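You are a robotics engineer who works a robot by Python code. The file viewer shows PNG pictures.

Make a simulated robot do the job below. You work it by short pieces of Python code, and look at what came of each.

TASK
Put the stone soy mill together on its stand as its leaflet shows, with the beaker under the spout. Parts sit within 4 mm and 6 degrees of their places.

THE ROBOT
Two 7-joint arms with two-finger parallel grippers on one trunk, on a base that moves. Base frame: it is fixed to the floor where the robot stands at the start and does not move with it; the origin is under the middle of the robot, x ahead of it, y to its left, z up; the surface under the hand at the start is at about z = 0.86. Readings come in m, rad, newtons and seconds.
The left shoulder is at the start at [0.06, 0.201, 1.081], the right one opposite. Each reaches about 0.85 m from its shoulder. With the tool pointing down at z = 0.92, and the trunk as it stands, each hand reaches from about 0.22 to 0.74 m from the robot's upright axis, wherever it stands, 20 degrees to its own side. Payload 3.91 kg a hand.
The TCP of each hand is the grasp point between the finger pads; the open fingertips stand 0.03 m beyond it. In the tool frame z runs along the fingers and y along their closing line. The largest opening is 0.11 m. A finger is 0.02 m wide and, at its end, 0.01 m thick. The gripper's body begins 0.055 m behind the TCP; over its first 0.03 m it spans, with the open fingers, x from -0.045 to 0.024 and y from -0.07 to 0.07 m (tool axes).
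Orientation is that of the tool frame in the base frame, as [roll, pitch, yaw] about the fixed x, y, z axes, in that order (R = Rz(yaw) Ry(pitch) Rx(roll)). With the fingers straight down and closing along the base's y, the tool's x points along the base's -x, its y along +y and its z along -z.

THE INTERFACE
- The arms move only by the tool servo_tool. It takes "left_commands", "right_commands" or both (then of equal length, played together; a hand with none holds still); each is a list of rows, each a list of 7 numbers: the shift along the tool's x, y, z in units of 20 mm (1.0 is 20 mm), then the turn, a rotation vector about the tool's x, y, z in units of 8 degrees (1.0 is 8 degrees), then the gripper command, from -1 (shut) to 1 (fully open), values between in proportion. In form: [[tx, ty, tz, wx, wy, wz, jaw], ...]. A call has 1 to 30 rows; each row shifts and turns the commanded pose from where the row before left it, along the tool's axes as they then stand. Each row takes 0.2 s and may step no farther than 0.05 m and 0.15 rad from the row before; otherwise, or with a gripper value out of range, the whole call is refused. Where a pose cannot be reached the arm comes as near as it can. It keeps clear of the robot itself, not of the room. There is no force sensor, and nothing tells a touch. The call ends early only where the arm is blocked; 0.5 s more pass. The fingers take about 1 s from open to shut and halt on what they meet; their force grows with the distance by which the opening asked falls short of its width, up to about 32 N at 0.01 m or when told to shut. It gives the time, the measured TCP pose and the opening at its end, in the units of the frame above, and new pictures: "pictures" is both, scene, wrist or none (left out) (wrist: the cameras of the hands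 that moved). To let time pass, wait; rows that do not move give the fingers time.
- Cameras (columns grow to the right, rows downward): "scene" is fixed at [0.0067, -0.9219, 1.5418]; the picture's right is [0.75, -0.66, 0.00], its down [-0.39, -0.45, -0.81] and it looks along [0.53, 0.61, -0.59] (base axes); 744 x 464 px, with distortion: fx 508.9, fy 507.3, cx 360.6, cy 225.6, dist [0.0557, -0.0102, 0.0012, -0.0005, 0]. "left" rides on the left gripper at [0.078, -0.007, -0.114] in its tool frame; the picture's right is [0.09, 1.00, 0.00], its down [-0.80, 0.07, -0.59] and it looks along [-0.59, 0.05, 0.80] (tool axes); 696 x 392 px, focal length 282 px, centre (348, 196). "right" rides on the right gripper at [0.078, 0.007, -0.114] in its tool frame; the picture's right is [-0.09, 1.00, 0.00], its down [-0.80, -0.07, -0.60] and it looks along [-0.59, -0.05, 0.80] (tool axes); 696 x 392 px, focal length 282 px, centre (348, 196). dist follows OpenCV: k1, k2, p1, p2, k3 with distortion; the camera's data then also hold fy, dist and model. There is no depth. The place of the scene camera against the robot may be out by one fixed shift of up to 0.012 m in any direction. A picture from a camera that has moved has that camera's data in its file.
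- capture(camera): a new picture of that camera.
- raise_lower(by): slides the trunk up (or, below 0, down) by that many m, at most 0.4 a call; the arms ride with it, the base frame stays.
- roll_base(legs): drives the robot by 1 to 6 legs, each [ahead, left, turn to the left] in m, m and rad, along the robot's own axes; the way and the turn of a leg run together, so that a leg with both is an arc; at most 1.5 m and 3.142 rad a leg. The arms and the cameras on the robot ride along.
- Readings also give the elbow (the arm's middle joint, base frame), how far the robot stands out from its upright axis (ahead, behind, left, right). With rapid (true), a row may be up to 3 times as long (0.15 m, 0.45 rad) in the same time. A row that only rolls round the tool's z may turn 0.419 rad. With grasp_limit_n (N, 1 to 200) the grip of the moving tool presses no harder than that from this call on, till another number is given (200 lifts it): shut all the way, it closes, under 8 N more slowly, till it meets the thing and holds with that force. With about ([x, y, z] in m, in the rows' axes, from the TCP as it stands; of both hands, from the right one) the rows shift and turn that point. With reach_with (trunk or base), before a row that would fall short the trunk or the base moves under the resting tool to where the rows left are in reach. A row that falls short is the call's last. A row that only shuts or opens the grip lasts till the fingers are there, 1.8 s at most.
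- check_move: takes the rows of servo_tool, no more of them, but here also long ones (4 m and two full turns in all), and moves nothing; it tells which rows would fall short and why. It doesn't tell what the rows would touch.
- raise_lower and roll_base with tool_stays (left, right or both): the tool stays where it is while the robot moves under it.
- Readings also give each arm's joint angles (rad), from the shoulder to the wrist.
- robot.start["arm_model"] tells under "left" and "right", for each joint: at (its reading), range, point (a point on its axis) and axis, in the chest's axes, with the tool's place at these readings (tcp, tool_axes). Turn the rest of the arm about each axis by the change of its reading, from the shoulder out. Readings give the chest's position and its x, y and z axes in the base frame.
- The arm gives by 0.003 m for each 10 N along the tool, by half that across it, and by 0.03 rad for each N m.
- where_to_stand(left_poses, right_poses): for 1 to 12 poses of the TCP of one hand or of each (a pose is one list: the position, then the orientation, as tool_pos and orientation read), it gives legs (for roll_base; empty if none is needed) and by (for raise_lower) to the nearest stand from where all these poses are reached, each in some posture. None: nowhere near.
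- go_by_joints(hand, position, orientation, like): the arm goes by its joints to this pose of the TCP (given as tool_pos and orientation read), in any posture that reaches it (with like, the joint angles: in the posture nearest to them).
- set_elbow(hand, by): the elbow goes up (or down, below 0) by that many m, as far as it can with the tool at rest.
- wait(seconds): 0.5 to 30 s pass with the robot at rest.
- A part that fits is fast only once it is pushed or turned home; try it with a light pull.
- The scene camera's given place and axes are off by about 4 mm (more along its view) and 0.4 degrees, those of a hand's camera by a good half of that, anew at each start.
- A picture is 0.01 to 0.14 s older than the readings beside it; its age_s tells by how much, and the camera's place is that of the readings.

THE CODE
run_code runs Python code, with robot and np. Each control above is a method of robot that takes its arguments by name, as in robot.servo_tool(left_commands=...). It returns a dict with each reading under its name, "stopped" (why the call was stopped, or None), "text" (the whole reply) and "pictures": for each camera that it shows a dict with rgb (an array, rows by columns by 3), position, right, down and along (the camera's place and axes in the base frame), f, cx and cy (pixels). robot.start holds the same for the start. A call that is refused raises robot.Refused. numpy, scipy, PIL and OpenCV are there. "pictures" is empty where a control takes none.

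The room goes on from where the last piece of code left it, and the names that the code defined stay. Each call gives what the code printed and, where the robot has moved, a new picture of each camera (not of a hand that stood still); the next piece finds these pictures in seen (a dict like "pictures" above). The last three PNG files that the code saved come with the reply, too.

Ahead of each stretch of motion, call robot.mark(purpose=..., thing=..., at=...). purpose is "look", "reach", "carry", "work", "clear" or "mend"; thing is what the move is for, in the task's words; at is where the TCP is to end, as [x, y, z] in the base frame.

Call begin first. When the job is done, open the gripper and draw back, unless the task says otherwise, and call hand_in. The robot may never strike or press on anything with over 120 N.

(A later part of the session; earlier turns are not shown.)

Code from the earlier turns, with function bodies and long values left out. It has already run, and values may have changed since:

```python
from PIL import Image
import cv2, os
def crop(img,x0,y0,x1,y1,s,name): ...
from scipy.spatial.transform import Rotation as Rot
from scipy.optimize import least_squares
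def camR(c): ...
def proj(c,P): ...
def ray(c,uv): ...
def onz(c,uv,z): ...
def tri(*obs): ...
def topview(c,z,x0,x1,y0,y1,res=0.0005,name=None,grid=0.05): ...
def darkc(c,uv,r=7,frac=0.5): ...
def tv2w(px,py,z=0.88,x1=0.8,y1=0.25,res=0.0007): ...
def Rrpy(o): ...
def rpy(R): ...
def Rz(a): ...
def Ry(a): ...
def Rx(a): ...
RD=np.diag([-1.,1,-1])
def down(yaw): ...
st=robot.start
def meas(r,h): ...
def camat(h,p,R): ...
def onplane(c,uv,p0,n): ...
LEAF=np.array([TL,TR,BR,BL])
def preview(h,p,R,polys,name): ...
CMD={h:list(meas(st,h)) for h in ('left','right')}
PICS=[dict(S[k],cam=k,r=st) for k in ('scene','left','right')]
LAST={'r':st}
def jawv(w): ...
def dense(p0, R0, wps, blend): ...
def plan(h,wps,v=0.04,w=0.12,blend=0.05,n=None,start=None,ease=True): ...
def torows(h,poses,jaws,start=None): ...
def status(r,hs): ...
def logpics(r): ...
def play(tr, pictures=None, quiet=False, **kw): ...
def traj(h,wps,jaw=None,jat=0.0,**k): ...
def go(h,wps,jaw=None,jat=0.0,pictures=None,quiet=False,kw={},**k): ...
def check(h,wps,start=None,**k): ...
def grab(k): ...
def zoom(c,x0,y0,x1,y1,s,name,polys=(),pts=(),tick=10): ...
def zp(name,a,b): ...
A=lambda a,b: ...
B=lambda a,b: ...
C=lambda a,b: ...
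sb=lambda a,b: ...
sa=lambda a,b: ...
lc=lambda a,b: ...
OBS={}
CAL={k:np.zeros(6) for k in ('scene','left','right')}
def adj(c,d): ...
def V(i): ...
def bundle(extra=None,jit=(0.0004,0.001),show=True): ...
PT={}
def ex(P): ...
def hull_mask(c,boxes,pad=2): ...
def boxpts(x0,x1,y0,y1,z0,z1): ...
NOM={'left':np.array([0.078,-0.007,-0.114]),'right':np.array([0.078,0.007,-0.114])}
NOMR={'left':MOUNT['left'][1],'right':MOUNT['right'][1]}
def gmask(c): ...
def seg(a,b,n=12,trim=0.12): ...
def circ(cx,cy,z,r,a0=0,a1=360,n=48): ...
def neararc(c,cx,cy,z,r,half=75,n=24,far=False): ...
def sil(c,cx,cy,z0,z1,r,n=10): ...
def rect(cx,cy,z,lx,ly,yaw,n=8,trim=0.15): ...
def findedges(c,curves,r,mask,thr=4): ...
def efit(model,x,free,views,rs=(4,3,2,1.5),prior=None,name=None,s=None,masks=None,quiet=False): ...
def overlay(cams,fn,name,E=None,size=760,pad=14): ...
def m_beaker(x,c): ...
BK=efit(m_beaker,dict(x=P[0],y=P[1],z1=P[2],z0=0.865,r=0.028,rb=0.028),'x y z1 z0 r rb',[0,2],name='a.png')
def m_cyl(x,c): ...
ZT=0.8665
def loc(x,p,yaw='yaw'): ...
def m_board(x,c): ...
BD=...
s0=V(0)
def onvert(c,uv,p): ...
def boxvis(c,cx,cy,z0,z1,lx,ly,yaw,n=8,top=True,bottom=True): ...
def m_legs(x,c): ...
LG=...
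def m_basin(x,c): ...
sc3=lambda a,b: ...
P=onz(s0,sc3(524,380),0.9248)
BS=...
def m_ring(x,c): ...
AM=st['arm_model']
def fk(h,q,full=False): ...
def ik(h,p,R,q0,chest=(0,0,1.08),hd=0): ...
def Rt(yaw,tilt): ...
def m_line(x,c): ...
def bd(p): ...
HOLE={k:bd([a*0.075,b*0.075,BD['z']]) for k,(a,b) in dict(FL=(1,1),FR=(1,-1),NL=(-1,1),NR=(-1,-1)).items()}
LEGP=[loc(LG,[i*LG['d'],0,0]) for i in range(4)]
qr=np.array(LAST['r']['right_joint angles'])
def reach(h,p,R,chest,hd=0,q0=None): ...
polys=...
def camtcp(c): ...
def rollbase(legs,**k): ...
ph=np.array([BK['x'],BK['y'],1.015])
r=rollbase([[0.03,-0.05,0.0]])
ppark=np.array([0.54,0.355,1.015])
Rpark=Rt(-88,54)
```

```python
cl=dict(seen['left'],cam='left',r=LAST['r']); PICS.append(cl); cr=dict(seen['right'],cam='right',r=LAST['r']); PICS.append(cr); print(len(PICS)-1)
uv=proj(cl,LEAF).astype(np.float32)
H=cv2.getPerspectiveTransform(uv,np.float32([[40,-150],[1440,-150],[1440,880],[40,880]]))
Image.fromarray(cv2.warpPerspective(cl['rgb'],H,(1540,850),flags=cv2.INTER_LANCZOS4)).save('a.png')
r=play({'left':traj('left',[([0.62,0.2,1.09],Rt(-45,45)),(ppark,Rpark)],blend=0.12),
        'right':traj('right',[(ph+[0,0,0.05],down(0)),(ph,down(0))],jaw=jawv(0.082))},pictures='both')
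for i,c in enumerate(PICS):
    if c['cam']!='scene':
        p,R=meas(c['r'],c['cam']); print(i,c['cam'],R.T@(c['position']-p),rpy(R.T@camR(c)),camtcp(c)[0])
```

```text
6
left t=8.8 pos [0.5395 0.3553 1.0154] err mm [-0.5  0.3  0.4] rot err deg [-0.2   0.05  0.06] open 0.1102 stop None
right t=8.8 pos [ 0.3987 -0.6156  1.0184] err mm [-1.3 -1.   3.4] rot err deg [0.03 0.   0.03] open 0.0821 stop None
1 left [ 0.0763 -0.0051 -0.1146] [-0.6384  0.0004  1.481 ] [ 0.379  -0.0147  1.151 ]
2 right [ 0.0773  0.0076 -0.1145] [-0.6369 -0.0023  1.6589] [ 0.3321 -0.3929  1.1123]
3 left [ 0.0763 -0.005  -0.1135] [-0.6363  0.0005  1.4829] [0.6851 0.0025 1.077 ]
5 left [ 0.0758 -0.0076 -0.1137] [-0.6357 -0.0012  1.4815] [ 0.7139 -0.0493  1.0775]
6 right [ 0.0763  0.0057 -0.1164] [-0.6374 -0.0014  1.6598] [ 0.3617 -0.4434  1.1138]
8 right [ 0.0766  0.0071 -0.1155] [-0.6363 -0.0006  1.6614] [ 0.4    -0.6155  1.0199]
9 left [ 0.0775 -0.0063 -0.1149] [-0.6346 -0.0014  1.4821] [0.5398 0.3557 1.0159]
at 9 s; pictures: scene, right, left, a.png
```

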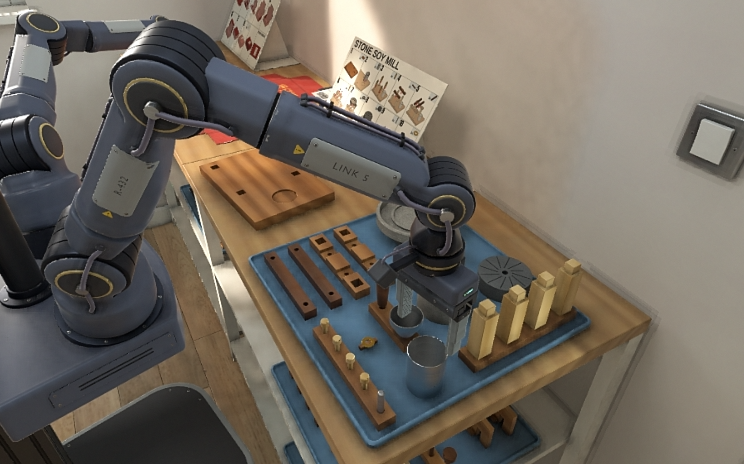

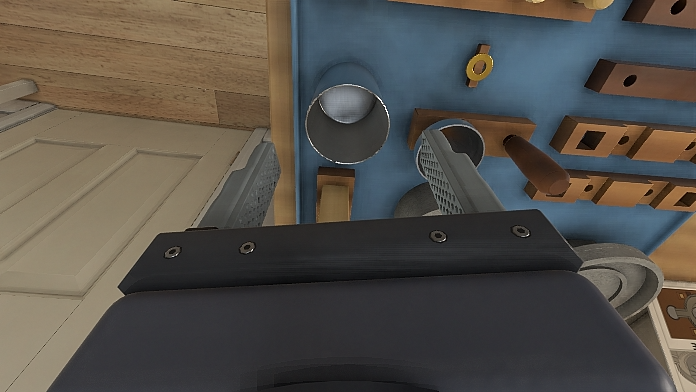

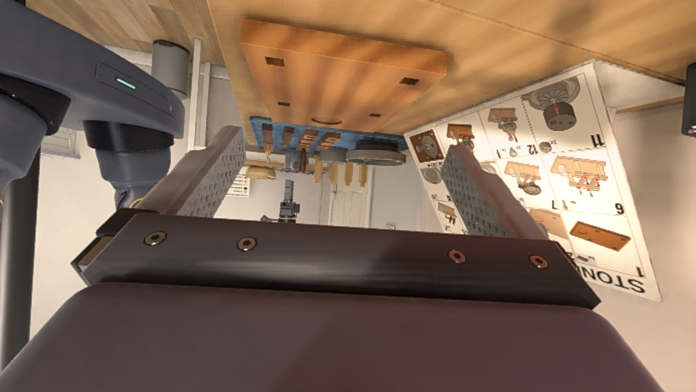

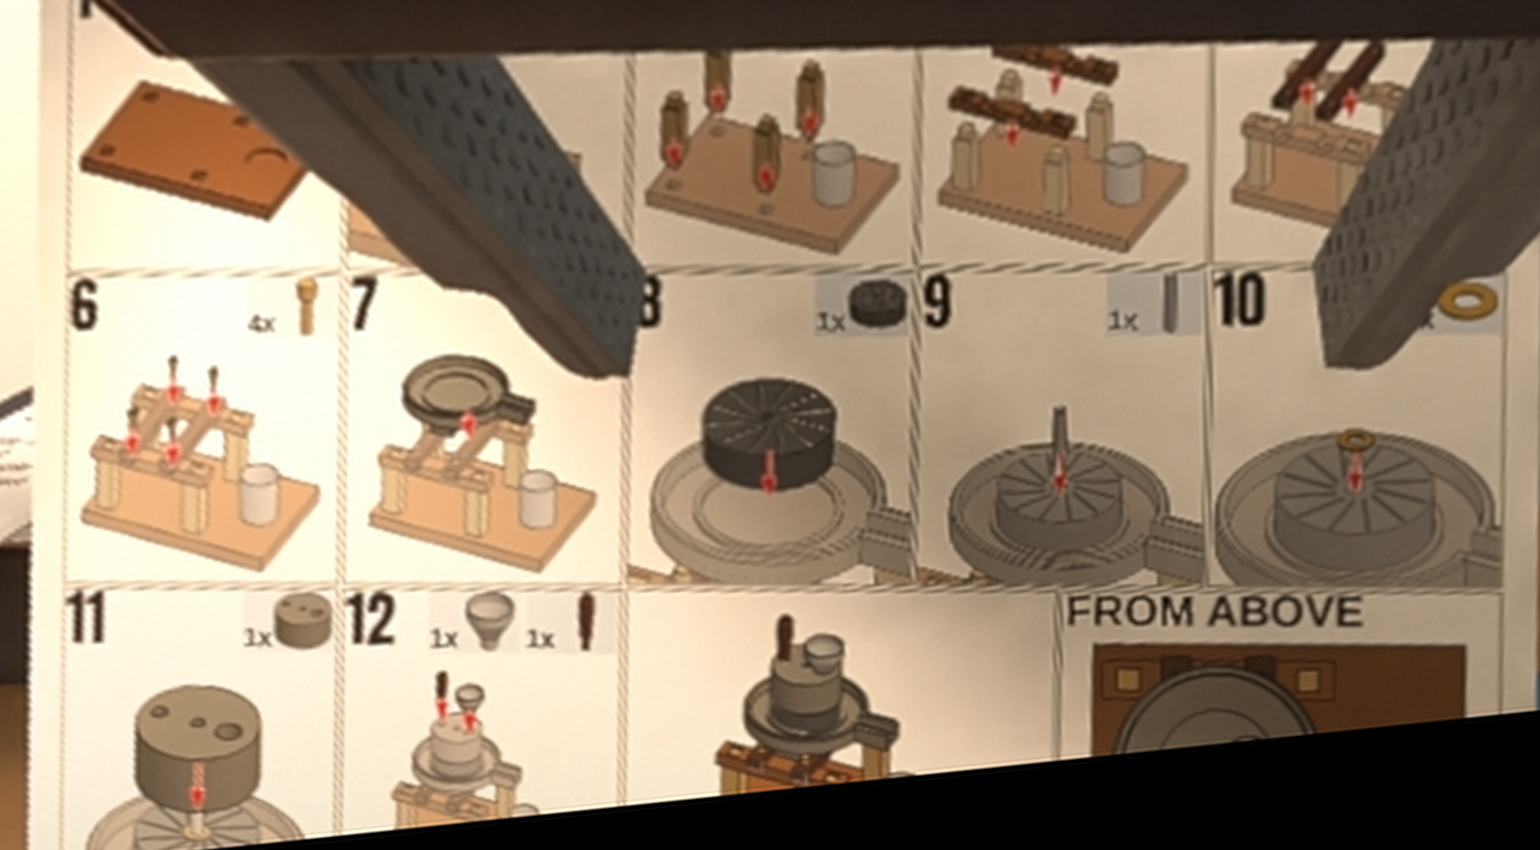

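```python
def addseen():
    o={}
    for k,c in seen.items():
        PICS.append(dict(c,cam=k,r=LAST['r'])); o[k]=len(PICS)-1
    return o
I=addseen(); print(I)
print(PICS[8]['position'],PICS[8]['age_s'],seen['right']['position'],seen['right']['age_s'])
print(LAST['r']['text'])
print(np.abs(PICS[8]['rgb'].astype(float)-seen['right']['rgb']).mean())
for i in (6,I['right']):
    zoom(V(i),*( (150,0,696,240,2.7) if i==6 else (290,0,696,240,3.6)),'a.png' if i==6 else 'b.png',pts=list(PT.values()),polys=[circ(BK['x'],BK['y'],BK['z1'],0.029)],tick=20)
zoom(V(I['left']),225,0,475,200,6,'c.png',pts=list(PT.values()),tick=20)
```

```text
{'scene': 10, 'right': 11, 'left': 12}
[ 0.3221 -0.6086  1.1339] 0.026 [ 0.3221 -0.6086  1.1339] 0.026
clock: 8.8
left_tool_pos: [0.5395, 0.3553, 1.0154]
left_orientation: [-3.14, 0.946, 1.608]
left_opening: 0.1102
left_joint angles: [1.004, 0.937, 0.887, 0.949, -0.101, 1.662, -1.855]
left_elbow: [0.2382, 0.4383, 1.1881]
right_tool_pos: [0.3987, -0.6156, 1.0184]
right_orientation: [3.141, 0.0, -3.141]
right_opening: 0.0821
right_joint angles: [0.621, 0.365, -0.194, 1.396, -0.19, 1.14, -0.737]
right_elbow: [0.1872, -0.4222, 1.3553]
left joints allow a turn about the tool's z of: [1.396, -5.236]
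right joints allow a turn about the tool's z of: [4.538, -2.443]
trunk travel left (down, up): [-0.525, 0.065]
robot x, y, heading: [0.0287, -0.0461, -0.001]
stands out: [0.58, 0.287, 0.629, 0.622]
chest position: [0.0312, -0.0495, 1.0808]
chest axes: [[1.0, -0.0017, -0.0017], [0.0017, 1.0, -0.0002], [0.0017, 0.0002, 1.0]]
3.3379735514895614
at 9 s; pictures: a.png, b.png, c.png
```

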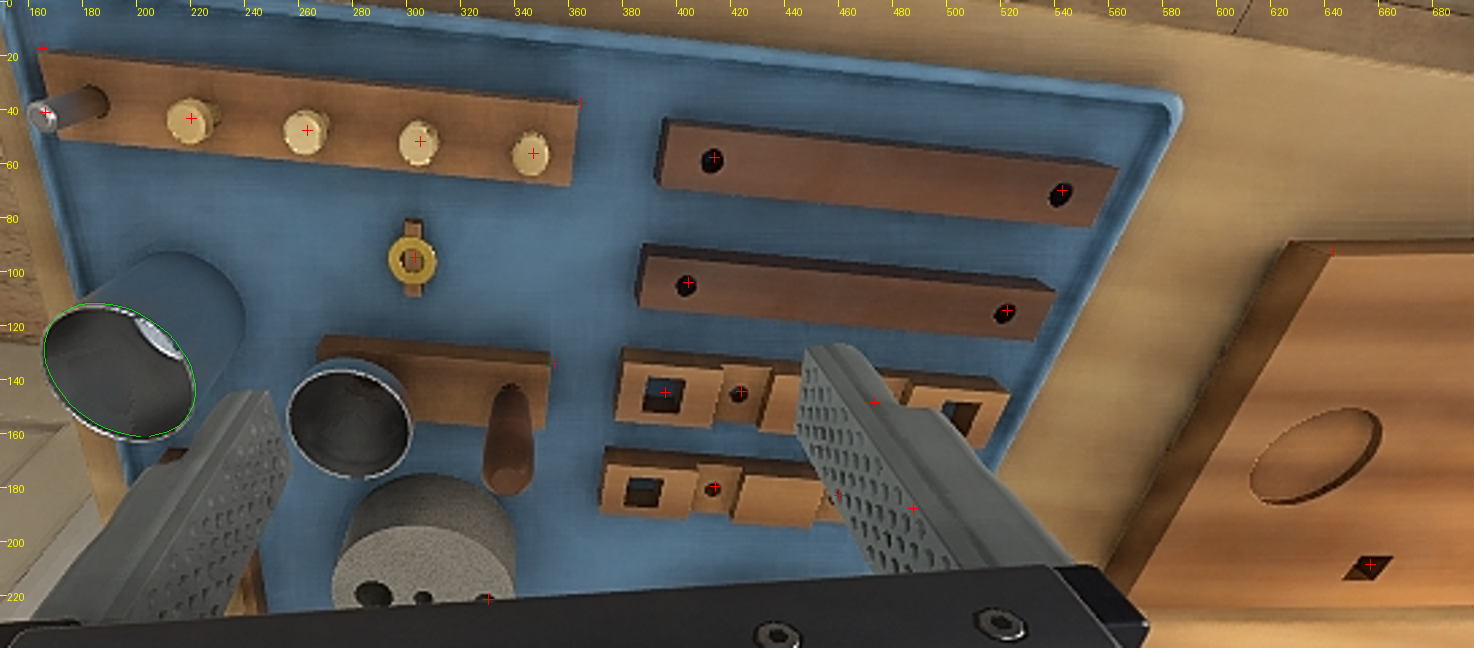

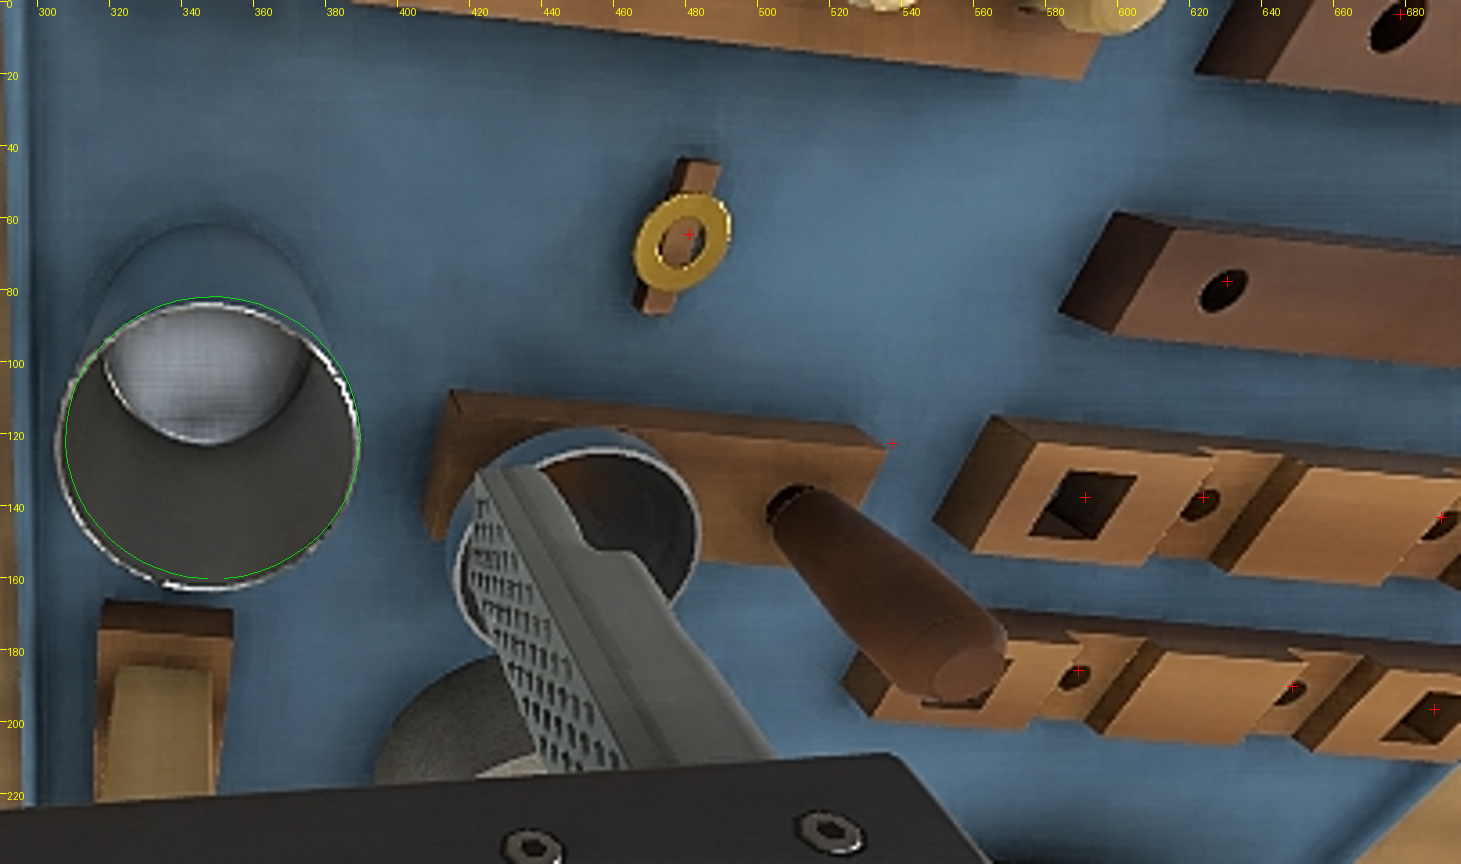

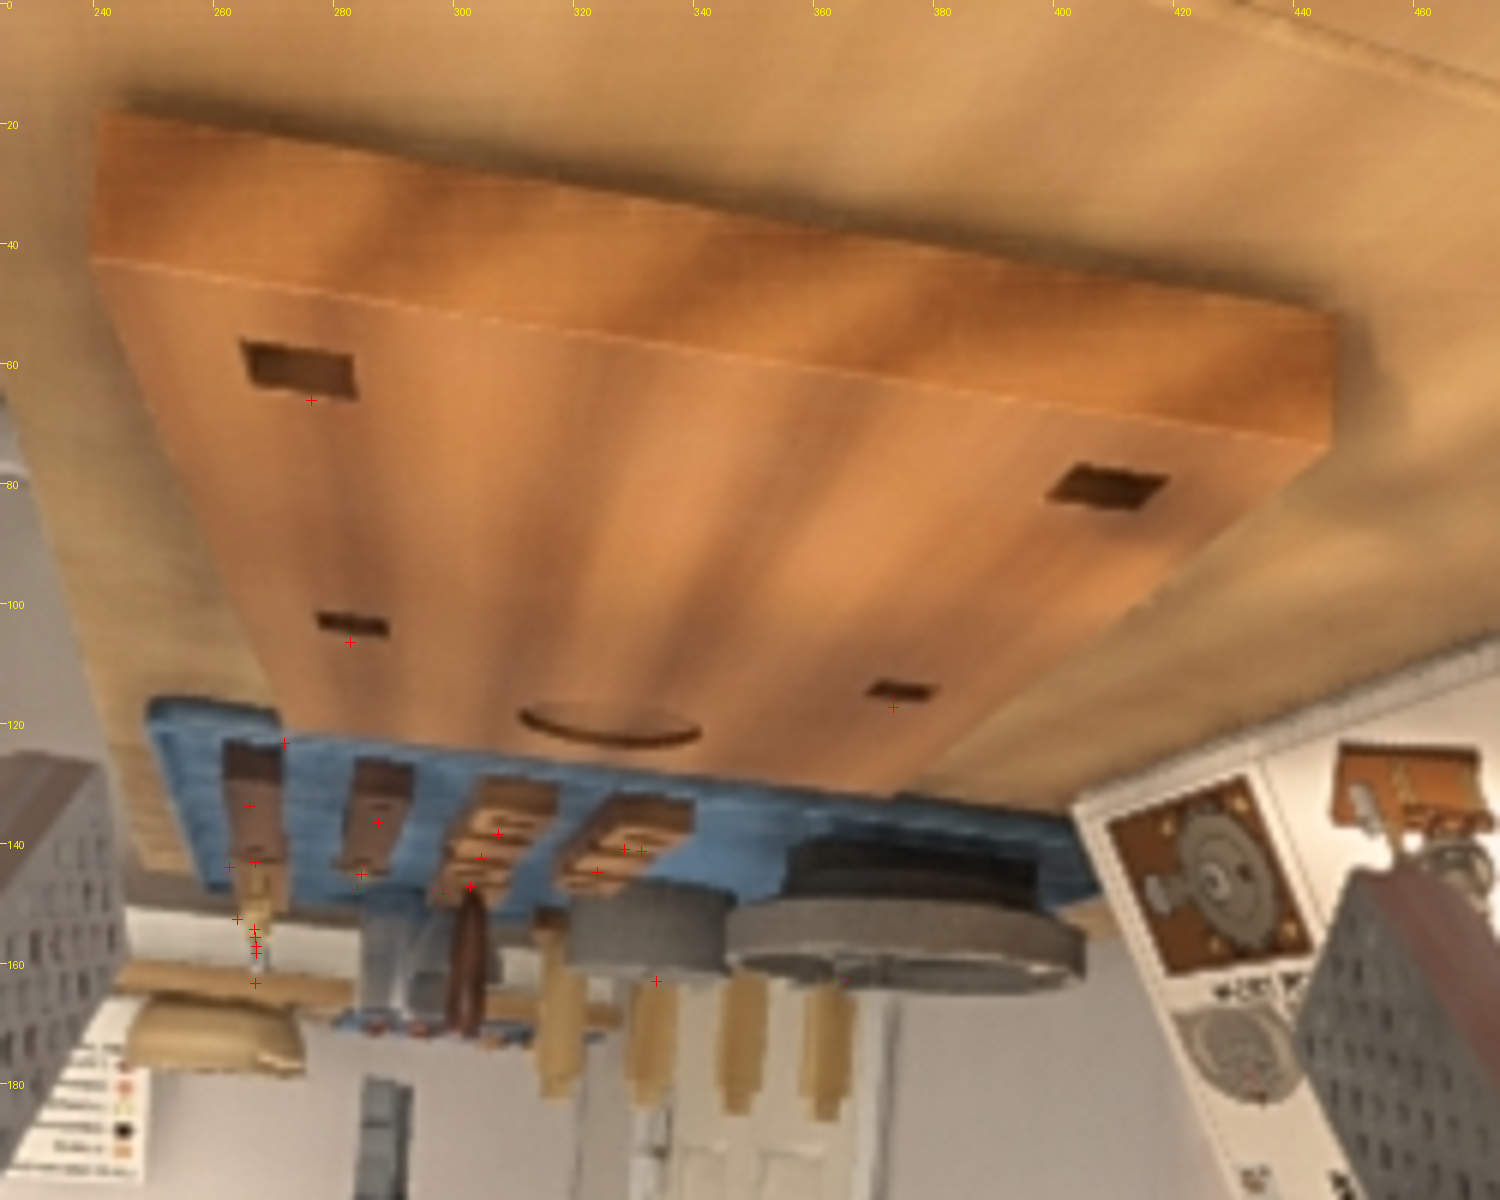

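```python
A=lambda a,b:zp('a.png',a,b);B=lambda a,b:zp('b.png',a,b);C=lambda a,b:zp('c.png',a,b)
def add(k,i,uv,r=None):
    OBS.setdefault(k,{})[i]=darkc(PICS[i],uv,r) if r else np.array(uv)
for k,uv,r in [('bar1R',(712,160),7),('bar1L',(1060,194),7),('bar2R',(686,285),7),('bar2L',(1005,313),7),('bm1pR',(739,393),5),('bm2pR',(712,489),5),('hFR',(1367,568),13)]: add(k,6,A(*uv),r)
add('washer',6,A(413,261));add('peg1',6,A(531,155));add('peg2',6,A(418,144));add('peg3',6,A(304,132));add('peg4',6,A(188,120));add('bdNR',6,A(1333,253))
for k,uv,r in [('bar2R',(1223,290),11),('bm2pR',(1074,678),6)]: add(k,11,B(*uv),r)
add('washer',11,B(683,242));add('bm1sR',11,B(1083,507));add('hbar1',11,B(886,450))
for k,uv,r in [('hNL',(300,370),14),('hFL',(1108,486),14),('hNR',(353,624),9),('hFR',(901,691),9)]: add(k,12,C(*uv),r)
for k in ('FL','FR'): add('h'+k,10,proj(V(10),HOLE[k]),6)
def ex(P):
    o=[]
    for g in (['bar1L','bar1R','bar2L','bar2R','bm1sR','bm2sL'],['hNR','hNL','hFR','hFL','bdNR'],['peg1','peg2','peg3','peg4'],['bm1pL','bm1pR','bm2pL','bm2pR']):
        z=np.array([P[k][2] for k in g]); o+=list((z-z.mean())/0.0003)
    for a,b in [('bar1L','bar1R'),('bar2L','bar2R'),('hNR','hNL'),('hNR','hFR'),('hFL','hFR'),('hFL','hNL')]: o.append((np.linalg.norm(P[a]-P[b])-0.15)/0.0005)
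    return o
bundle(ex,jit=(0.001,0.002))
```

```text
scene [ 0.5  4.5 -7.1] [-0.17 -0.14  0.05] sd [3.  3.4 3.1] [0.18 0.15 0.16]
left [ 1.1 -0.6  2.7] [-0.14  0.2  -0.04] sd [1.5 1.6 1.6] [0.16 0.16 0.14]
right [ 1.5  0.3 -0.5] [-0.16  0.03 -0.13] sd [1.7 1.6 1.4] [0.18 0.14 0.15]
 view 1 [ 0.1 -0.1  0. ] [0.   0.06 0.02]
 view 2 [-0.2  0.5 -0.9] [-0.09 -0.03  0.04]
 view 6 [ 0.3 -0.1  0.2] [ 0.02  0.06 -0.03]
 view 11 [ 0.2 -0.3  0.5] [ 0.02 -0.02 -0.04]
 view 12 [ 0.1 -0.   0.4] [-0.03 -0.01 -0.03]
bar1L [ 0.3807 -0.2198  0.8846] {0: [0.1, -0.2], 2: [-0.1, -0.0], 1: [-0.0, 0.1], 6: [0.1, -0.2]}
bar1R [ 0.3547 -0.3676  0.8846] {0: [0.0, -0.1], 2: [-0.0, 0.1], 1: [0.0, -0.0], 6: [-0.0, -0.2]}
bar2L [ 0.4321 -0.229   0.8846] {0: [0.1, -0.0], 1: [-0.0, 0.0], 6: [0.1, -0.1]}
bar2R [ 0.4059 -0.3767  0.8847] {0: [0.1, -0.2], 2: [-0.1, -0.0], 1: [0.0, 0.1], 6: [0.1, -0.2], 11: [-0.0, -0.1]}
bm1pL [ 0.4794 -0.2779  0.8765] {0: [0.1, 0.1], 2: [0.0, 0.1], 1: [0.0, -0.1]}
bm1pR [ 0.4672 -0.347   0.8765] {0: [0.1, -0.1], 2: [0.0, 0.0], 1: [0.0, -0.1], 6: [-0.0, 0.0]}
bm2pL [ 0.5365 -0.2879  0.8765] {0: [0.0, 0.1], 2: [0.1, 0.1], 1: [-0.0, -0.1]}
bm2pR [ 0.5243 -0.3571  0.8765] {0: [0.1, -0.0], 2: [-0.0, 0.1], 1: [-0.0, -0.1], 6: [0.2, -0.1], 11: [-0.0, 0.0]}
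hNR [0.4569 0.0343 0.8858] {0: [-0.2, -0.0], 2: [-0.2, 0.0], 1: [0.0, 0.1], 12: [-0.6, 0.0]}
hNL [0.4695 0.1837 0.8858] {0: [0.3, -0.2], 1: [0.4, -0.6], 12: [0.5, 0.1]}
hFR [0.6064 0.0231 0.8858] {2: [0.0, 0.1], 1: [0.1, -0.1], 6: [0.1, -0.0], 12: [0.1, 0.1], 10: [0.0, -0.1]}
hFL [0.6194 0.1728 0.886 ] {1: [-0.7, 0.4], 12: [-0.2, -0.2], 10: [-0.8, 0.4]}
bm1sR [ 0.46   -0.3864  0.8847] {0: [0.0, -0.1], 2: [0.1, 0.2], 1: [0.0, -0.0], 11: [-0.1, -0.3]}
bm2sL [ 0.5429 -0.2489  0.8846] {0: [-0.1, -0.1], 2: [-0.1, 0.0]}
bdNR [ 0.4166 -0.0931  0.8859] {0: [-0.0, 0.3], 2: [0.4, -0.3], 1: [-0.1, 0.0], 6: [-0.2, 0.6]}
peg1 [ 0.3417 -0.4416  0.9091] {0: [-0.0, -0.0], 2: [0.0, -0.2], 6: [-0.0, 0.2]}
peg2 [ 0.3341 -0.4839  0.909 ] {0: [-0.0, -0.1], 2: [-0.1, -0.1], 6: [0.0, 0.1]}
peg3 [ 0.3264 -0.5259  0.909 ] {0: [-0.4, 0.1], 2: [-0.1, 0.0], 6: [-0.0, 0.1]}
peg4 [ 0.3187 -0.5679  0.9091] {0: [-0.5, 0.3], 2: [0.0, 0.1], 6: [-0.0, 0.1]}
pin [ 0.3106 -0.6127  0.924 ] {0: [0.0, -0.0], 2: [0.0, -0.0]}
washer [ 0.3869 -0.5002  0.8742] {0: [0.1, 0.0], 2: [0.0, 0.1], 6: [-0.1, -0.3], 11: [0.1, 0.1]}
pbar1 [ 0.2933 -0.628   0.8821] {0: [0.3, -0.1], 2: [0.0, -0.2]}
pbar2 [ 0.3306 -0.4212  0.8799] {0: [-0.1, 0.1], 2: [-0.0, 0.1]}
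hbar1 [ 0.4415 -0.4404  0.8805] {0: [0.1, 0.3], 2: [-0.0, -0.1], 11: [0.1, 0.1]}
stoneC [ 0.6818 -0.558   0.8966] {0: [-0.0, 0.0], 1: [-0.0, 0.0]}
runH [ 0.562  -0.4866  0.9147] {0: [-0.0, 0.0], 1: [-0.0, 0.0]}
at 9 s; pictures: none, as the robot has not moved
```

```python
for h in ('left','right'):
    Rs=[(meas(c['r'],h)[1].T@camR(c)) for c in PICS if c['cam']==h]; NOMR[h]=Rot.from_matrix(np.array(Rs)).mean().as_matrix(); print(h,NOMR[h])
def toolcam(c,cal=None):
    h=c['cam']; R=NOMR[h]
    return adj(dict(c,position=NOM[h].copy(),right=R[:,0],down=R[:,1],along=R[:,2],fixed=1),CAL[h] if cal is None else cal)
def fingerlines(w):
    o=[]
    for s in (1,-1):
        y=s*w/2
        o.append([[0.01,y,-0.055],[0.01,y,0.03],[-0.01,y,0.03],[-0.01,y,-0.055]]); o.append([[0.01,y,0.03],[0.01,y+s*0.01,0.03],[0.01,y+s*0.01,0.0]])
    return o
zoom(toolcam(PICS[2]),150,115,550,260,3.8,'a.png',polys=fingerlines(0.11),tick=20)
zoom(toolcam(PICS[11]),180,115,520,260,4.4,'b.png',polys=fingerlines(0.0821),tick=20)
```

```text
left [[ 0.0887 -0.8013 -0.5916]
 [ 0.9961  0.0718  0.0522]
 [ 0.0006 -0.5939  0.8045]]
right [[-0.0894 -0.8009 -0.5921]
 [ 0.996  -0.0712 -0.0542]
 [ 0.0012 -0.5946  0.804 ]]
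at 9 s; pictures: a.png, b.png
```

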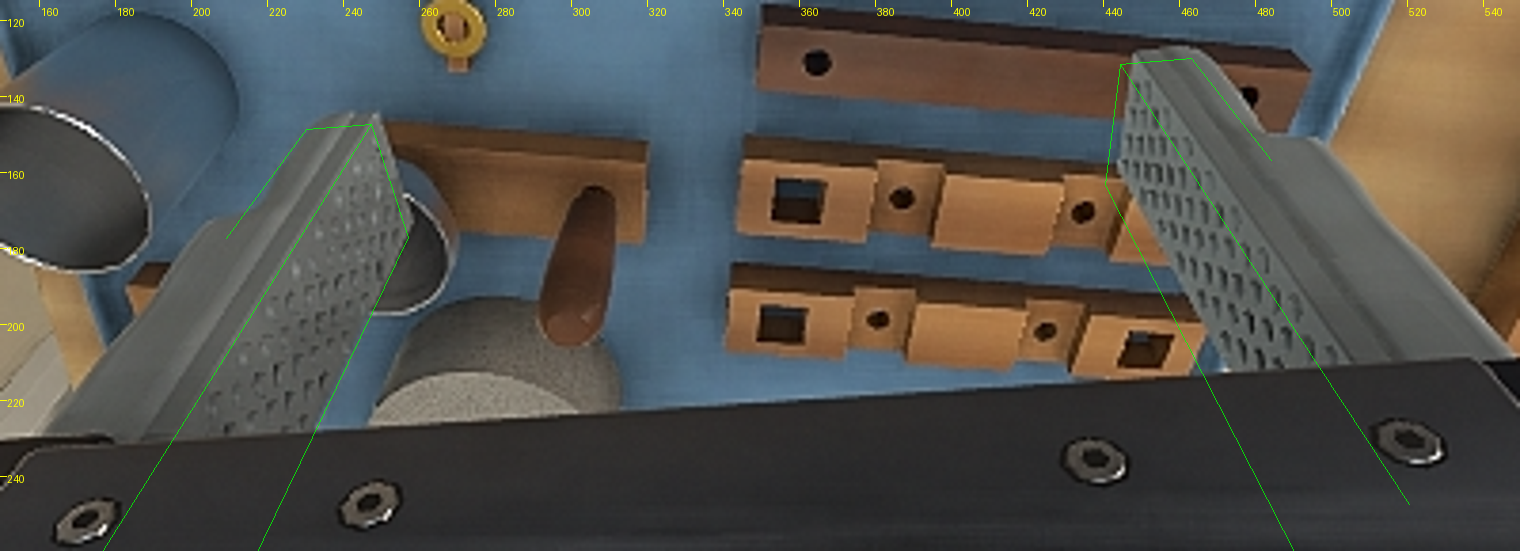

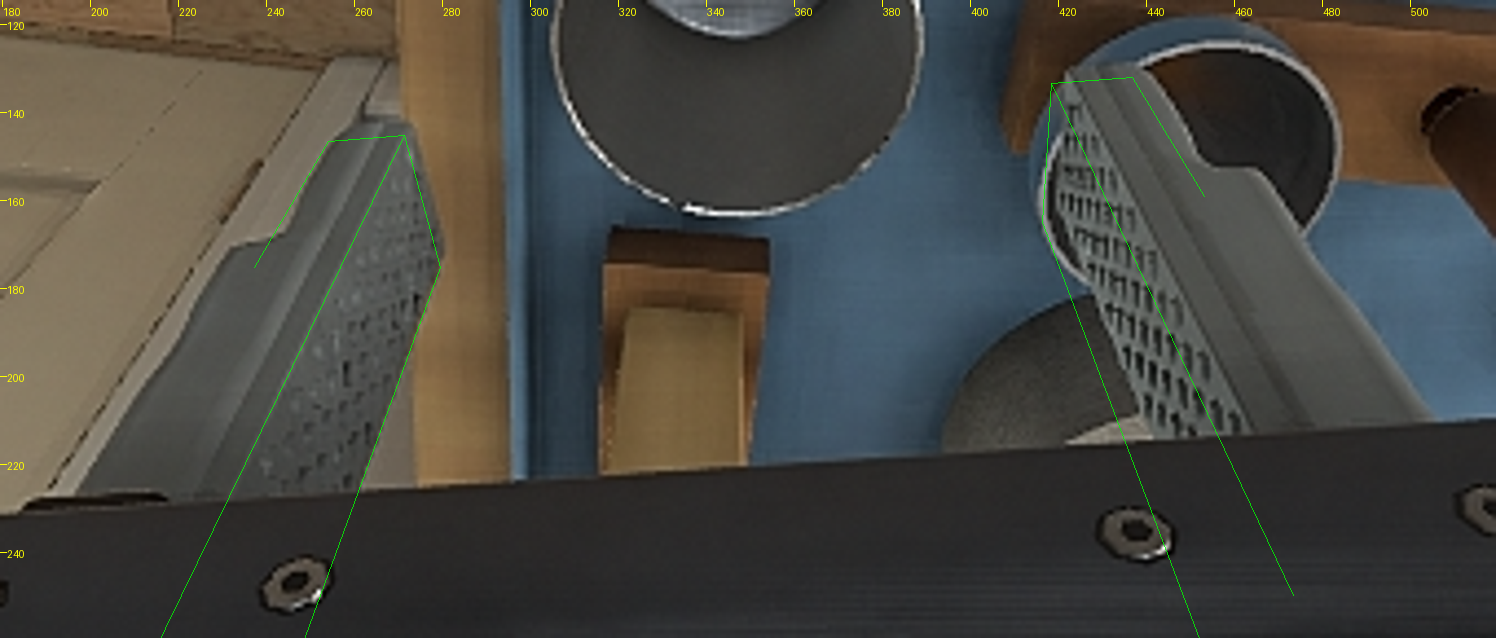

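```python
def fingerfit(h,views,name):
    cams=[]
    for i in views:
        c=toolcam(PICS[i]); c['w']=PICS[i]['r'][h+'_opening']; c['cam']='scene'; cams.append(c)
    def m(x,c):
        o=[]
        for s in (1,-1):
            y=s*(c['w']/2+x['dw']); a=x['a']
            o+=[seg([a,y,-0.012],[a,y,0.028],14,0.02),seg([a,y,0.03],[-a,y,0.03],8),seg([-a,y,0.028],[-a,y,0.002],10,0.02),seg([a,y,0.03],[a,y+s*0.007,0.03],5)]
        return [p+[x['x'],x['y'],x['z']] for p in o]
    return efit(m,dict(x=0.001,y=0.0013 if h=='right' else 0,z=0.001,a=0.01,dw=0),'x y z a',cams,rs=(3,2,1.5),name=name,prior={'a':0.0005})
FR_=fingerfit('right',[2,11],'a.png')
FL_=fingerfit('left',[1,12],'b.png')
BK=efit(lambda x,c:[circ(x['x'],x['y'],x['z1'],x['r'])],dict(BK,x=0.402,y=-0.615,z1=0.9426,r=0.029),'x y z1 r',[0,2,6,11],rs=(3,2,1.5),name='c.png')
```

```text
x=0.0025(0.05) y=0.0015(0.02) z=-0.0002(0.14) a=0.0098(0.05) | n [74, 74] mad [0.25, 0.24]
x=0.0014(0.10) y=0.0001(0.04) z=-0.0025(0.11) a=0.0096(0.11) | n [36, 61] mad [0.16, 0.46]
x=0.4028(0.10) y=-0.6149(0.06) z1=0.9427(0.20) r=0.0291(0.05) | n [48, 34, 38, 48] mad [0.52, 0.51, 0.39, 0.14]
at 9 s; pictures: a.png, b.png, c.png
```

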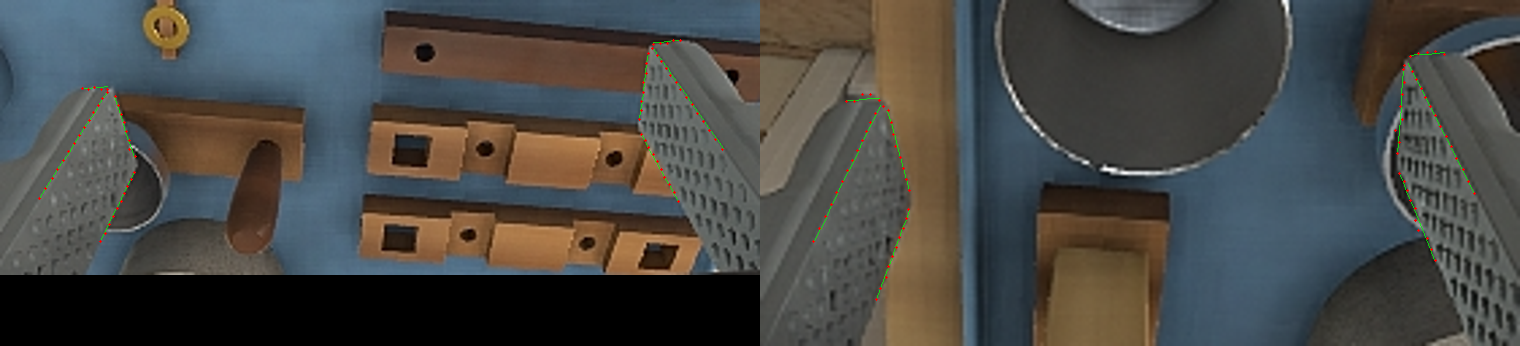

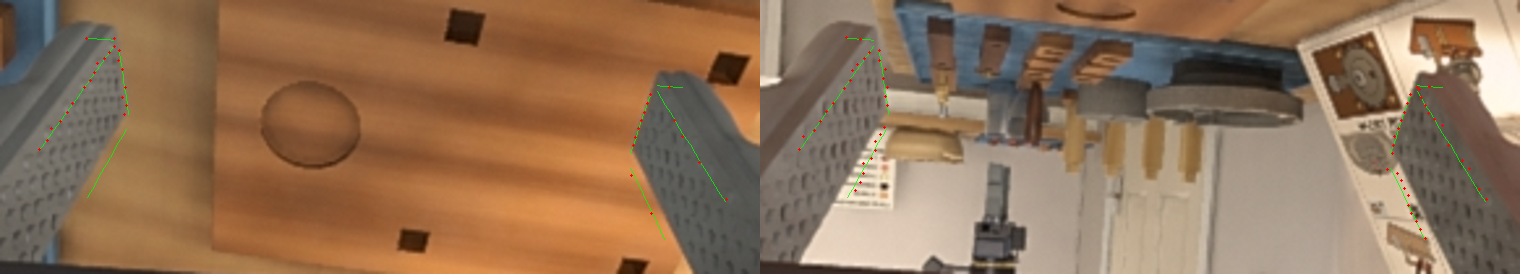

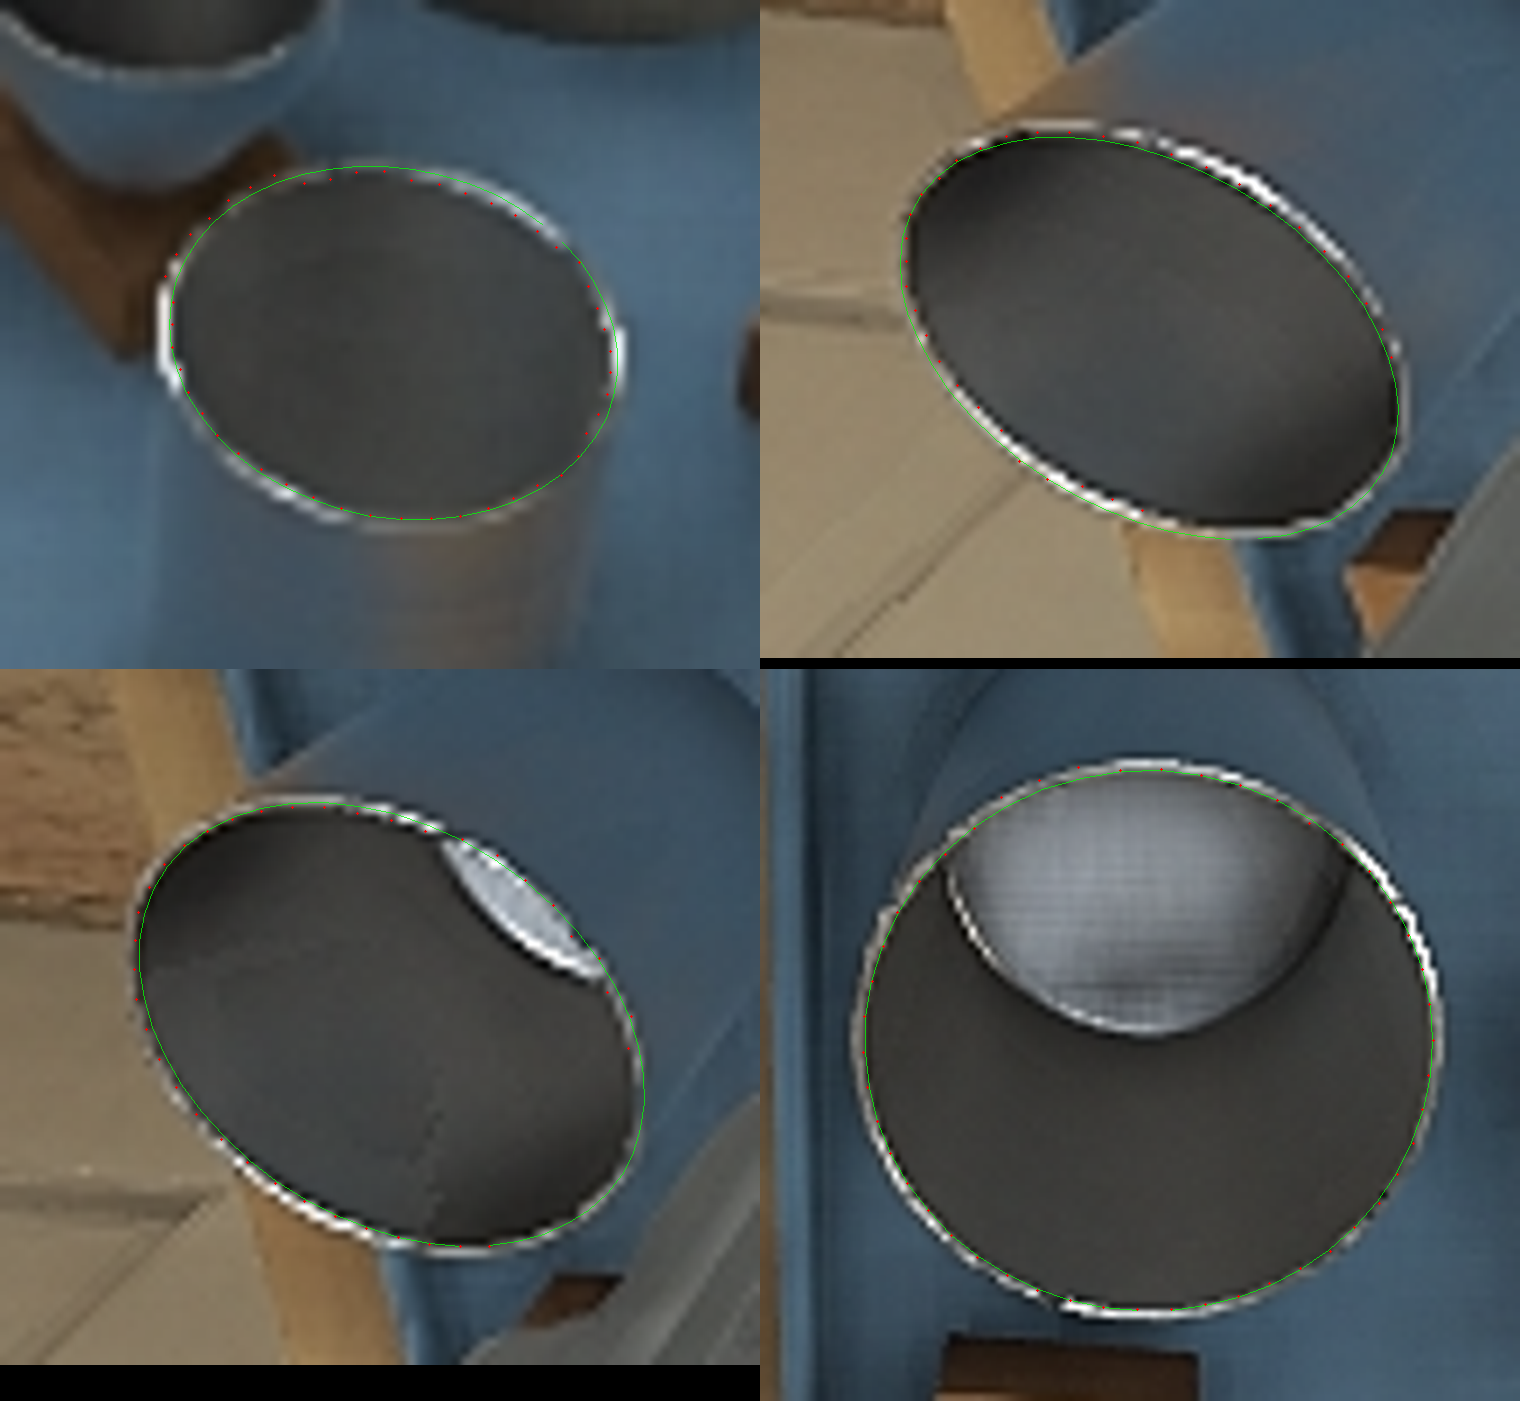

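```python
def fingerfit(h,views,name,x0):
    cams=[]
    for i in views:
        c=toolcam(PICS[i]); c['w']=PICS[i]['r'][h+'_opening']; c['cam']='scene'; cams.append(c)
    def m(x,c):
        o=[]
        for s in (1,-1):
            y=s*(c['w']/2); a=x['a']
            o+=[seg([a,y,-0.012],[a,y,0.028],14,0.02),seg([a,y,0.03],[-a,y,0.03],8),seg([-a,y,0.028],[-a,y,0.002],10,0.02),seg([a,y,0.03],[a,y+s*0.007,0.03],5)]
        return [p+[x['x'],x['y'],x['z']] for p in o]
    return efit(m,dict(x0,a=0.0098),'x y z',cams,rs=(3,2,1.5),name=name)
FL_=fingerfit('left',[1,12],'a.png',dict(x=0.0045,y=0,z=-0.001))
TC={}
for h,F,i in (('right',FR_,2),('left',FL_,1)):
    c=toolcam(PICS[i]); TC[h]=(c['position']-[F['x'],F['y'],F['z']],camR(c)); print(h,TC[h][0])
def vtcp(c):
    t,Rm=TC[c['cam']]; R=camR(c)@Rm.T; return c['position']-R@t,R
def incam(c):
    t,R=TC[c['cam']]; return dict(c,position=t.copy(),right=R[:,0],down=R[:,1],along=R[:,2],fixed=1)
for i,c in enumerate(PICS):
    if c['cam']!='scene':
        p,R=meas(c['r'],c['cam']); q,Rq=vtcp(V(i)); print(i,c['cam'],(R.T@(q-p)*1e3).round(1),((q-p)*1e3).round(1))
q,Rq=vtcp(V(11)); print(q,CMD['right'][0])
tgt=np.array([BK['x'],BK['y'],0.934])
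off=CMD['right'][0]-q; print(off)
off[2]*=0.5
robot.mark(purpose='reach',thing='beaker',at=tgt.tolist())
r=go('right',[(tgt+off+[0,0,0.04],down(0)),(tgt+off,down(0))],v=0.03,pictures='wrist')
```

```text
x=0.0047(0.04) y=0.0001(0.03) z=-0.0026(0.09) | n [72, 73] mad [0.19, 0.21]
right [ 0.0754  0.007  -0.1144]
left [ 0.0723 -0.0059 -0.1088]
1 left [ 2.8  2.2 -3.4] [-2.8  2.2  3.4]
2 right [ 1.9  2.1 -0.7] [-1.9  2.1  0.7]
3 left [ 3.   2.1 -2.2] [-3.2  2.7 -0.2]
5 left [ 2.6 -0.6 -2.3] [-3.5  0.   0.1]
6 right [ 0.8  0.2 -2.6] [-0.8  0.2  2.6]
8 right [ 1.2  1.6 -1.6] [-1.2  1.6  1.6]
9 left [ 4.3  0.6 -3.4] [ 0.4  5.3 -1.5]
11 right [ 1.2  1.6 -1.6] [-1.2  1.6  1.6]
12 left [ 4.3  0.6 -3.4] [ 0.4  5.3 -1.5]
[ 0.3975 -0.614   1.02  ] [ 0.4    -0.6146  1.015 ]
[ 0.0025 -0.0006 -0.005 ]
right t=10.2 pos [ 0.4062 -0.6157  0.9336] err mm [ 0.9 -0.2  2.1] rot err deg [ 0.15 -0.   -0.09] open 0.0821 stop None
at 10 s; pictures: scene, right, a.png
```

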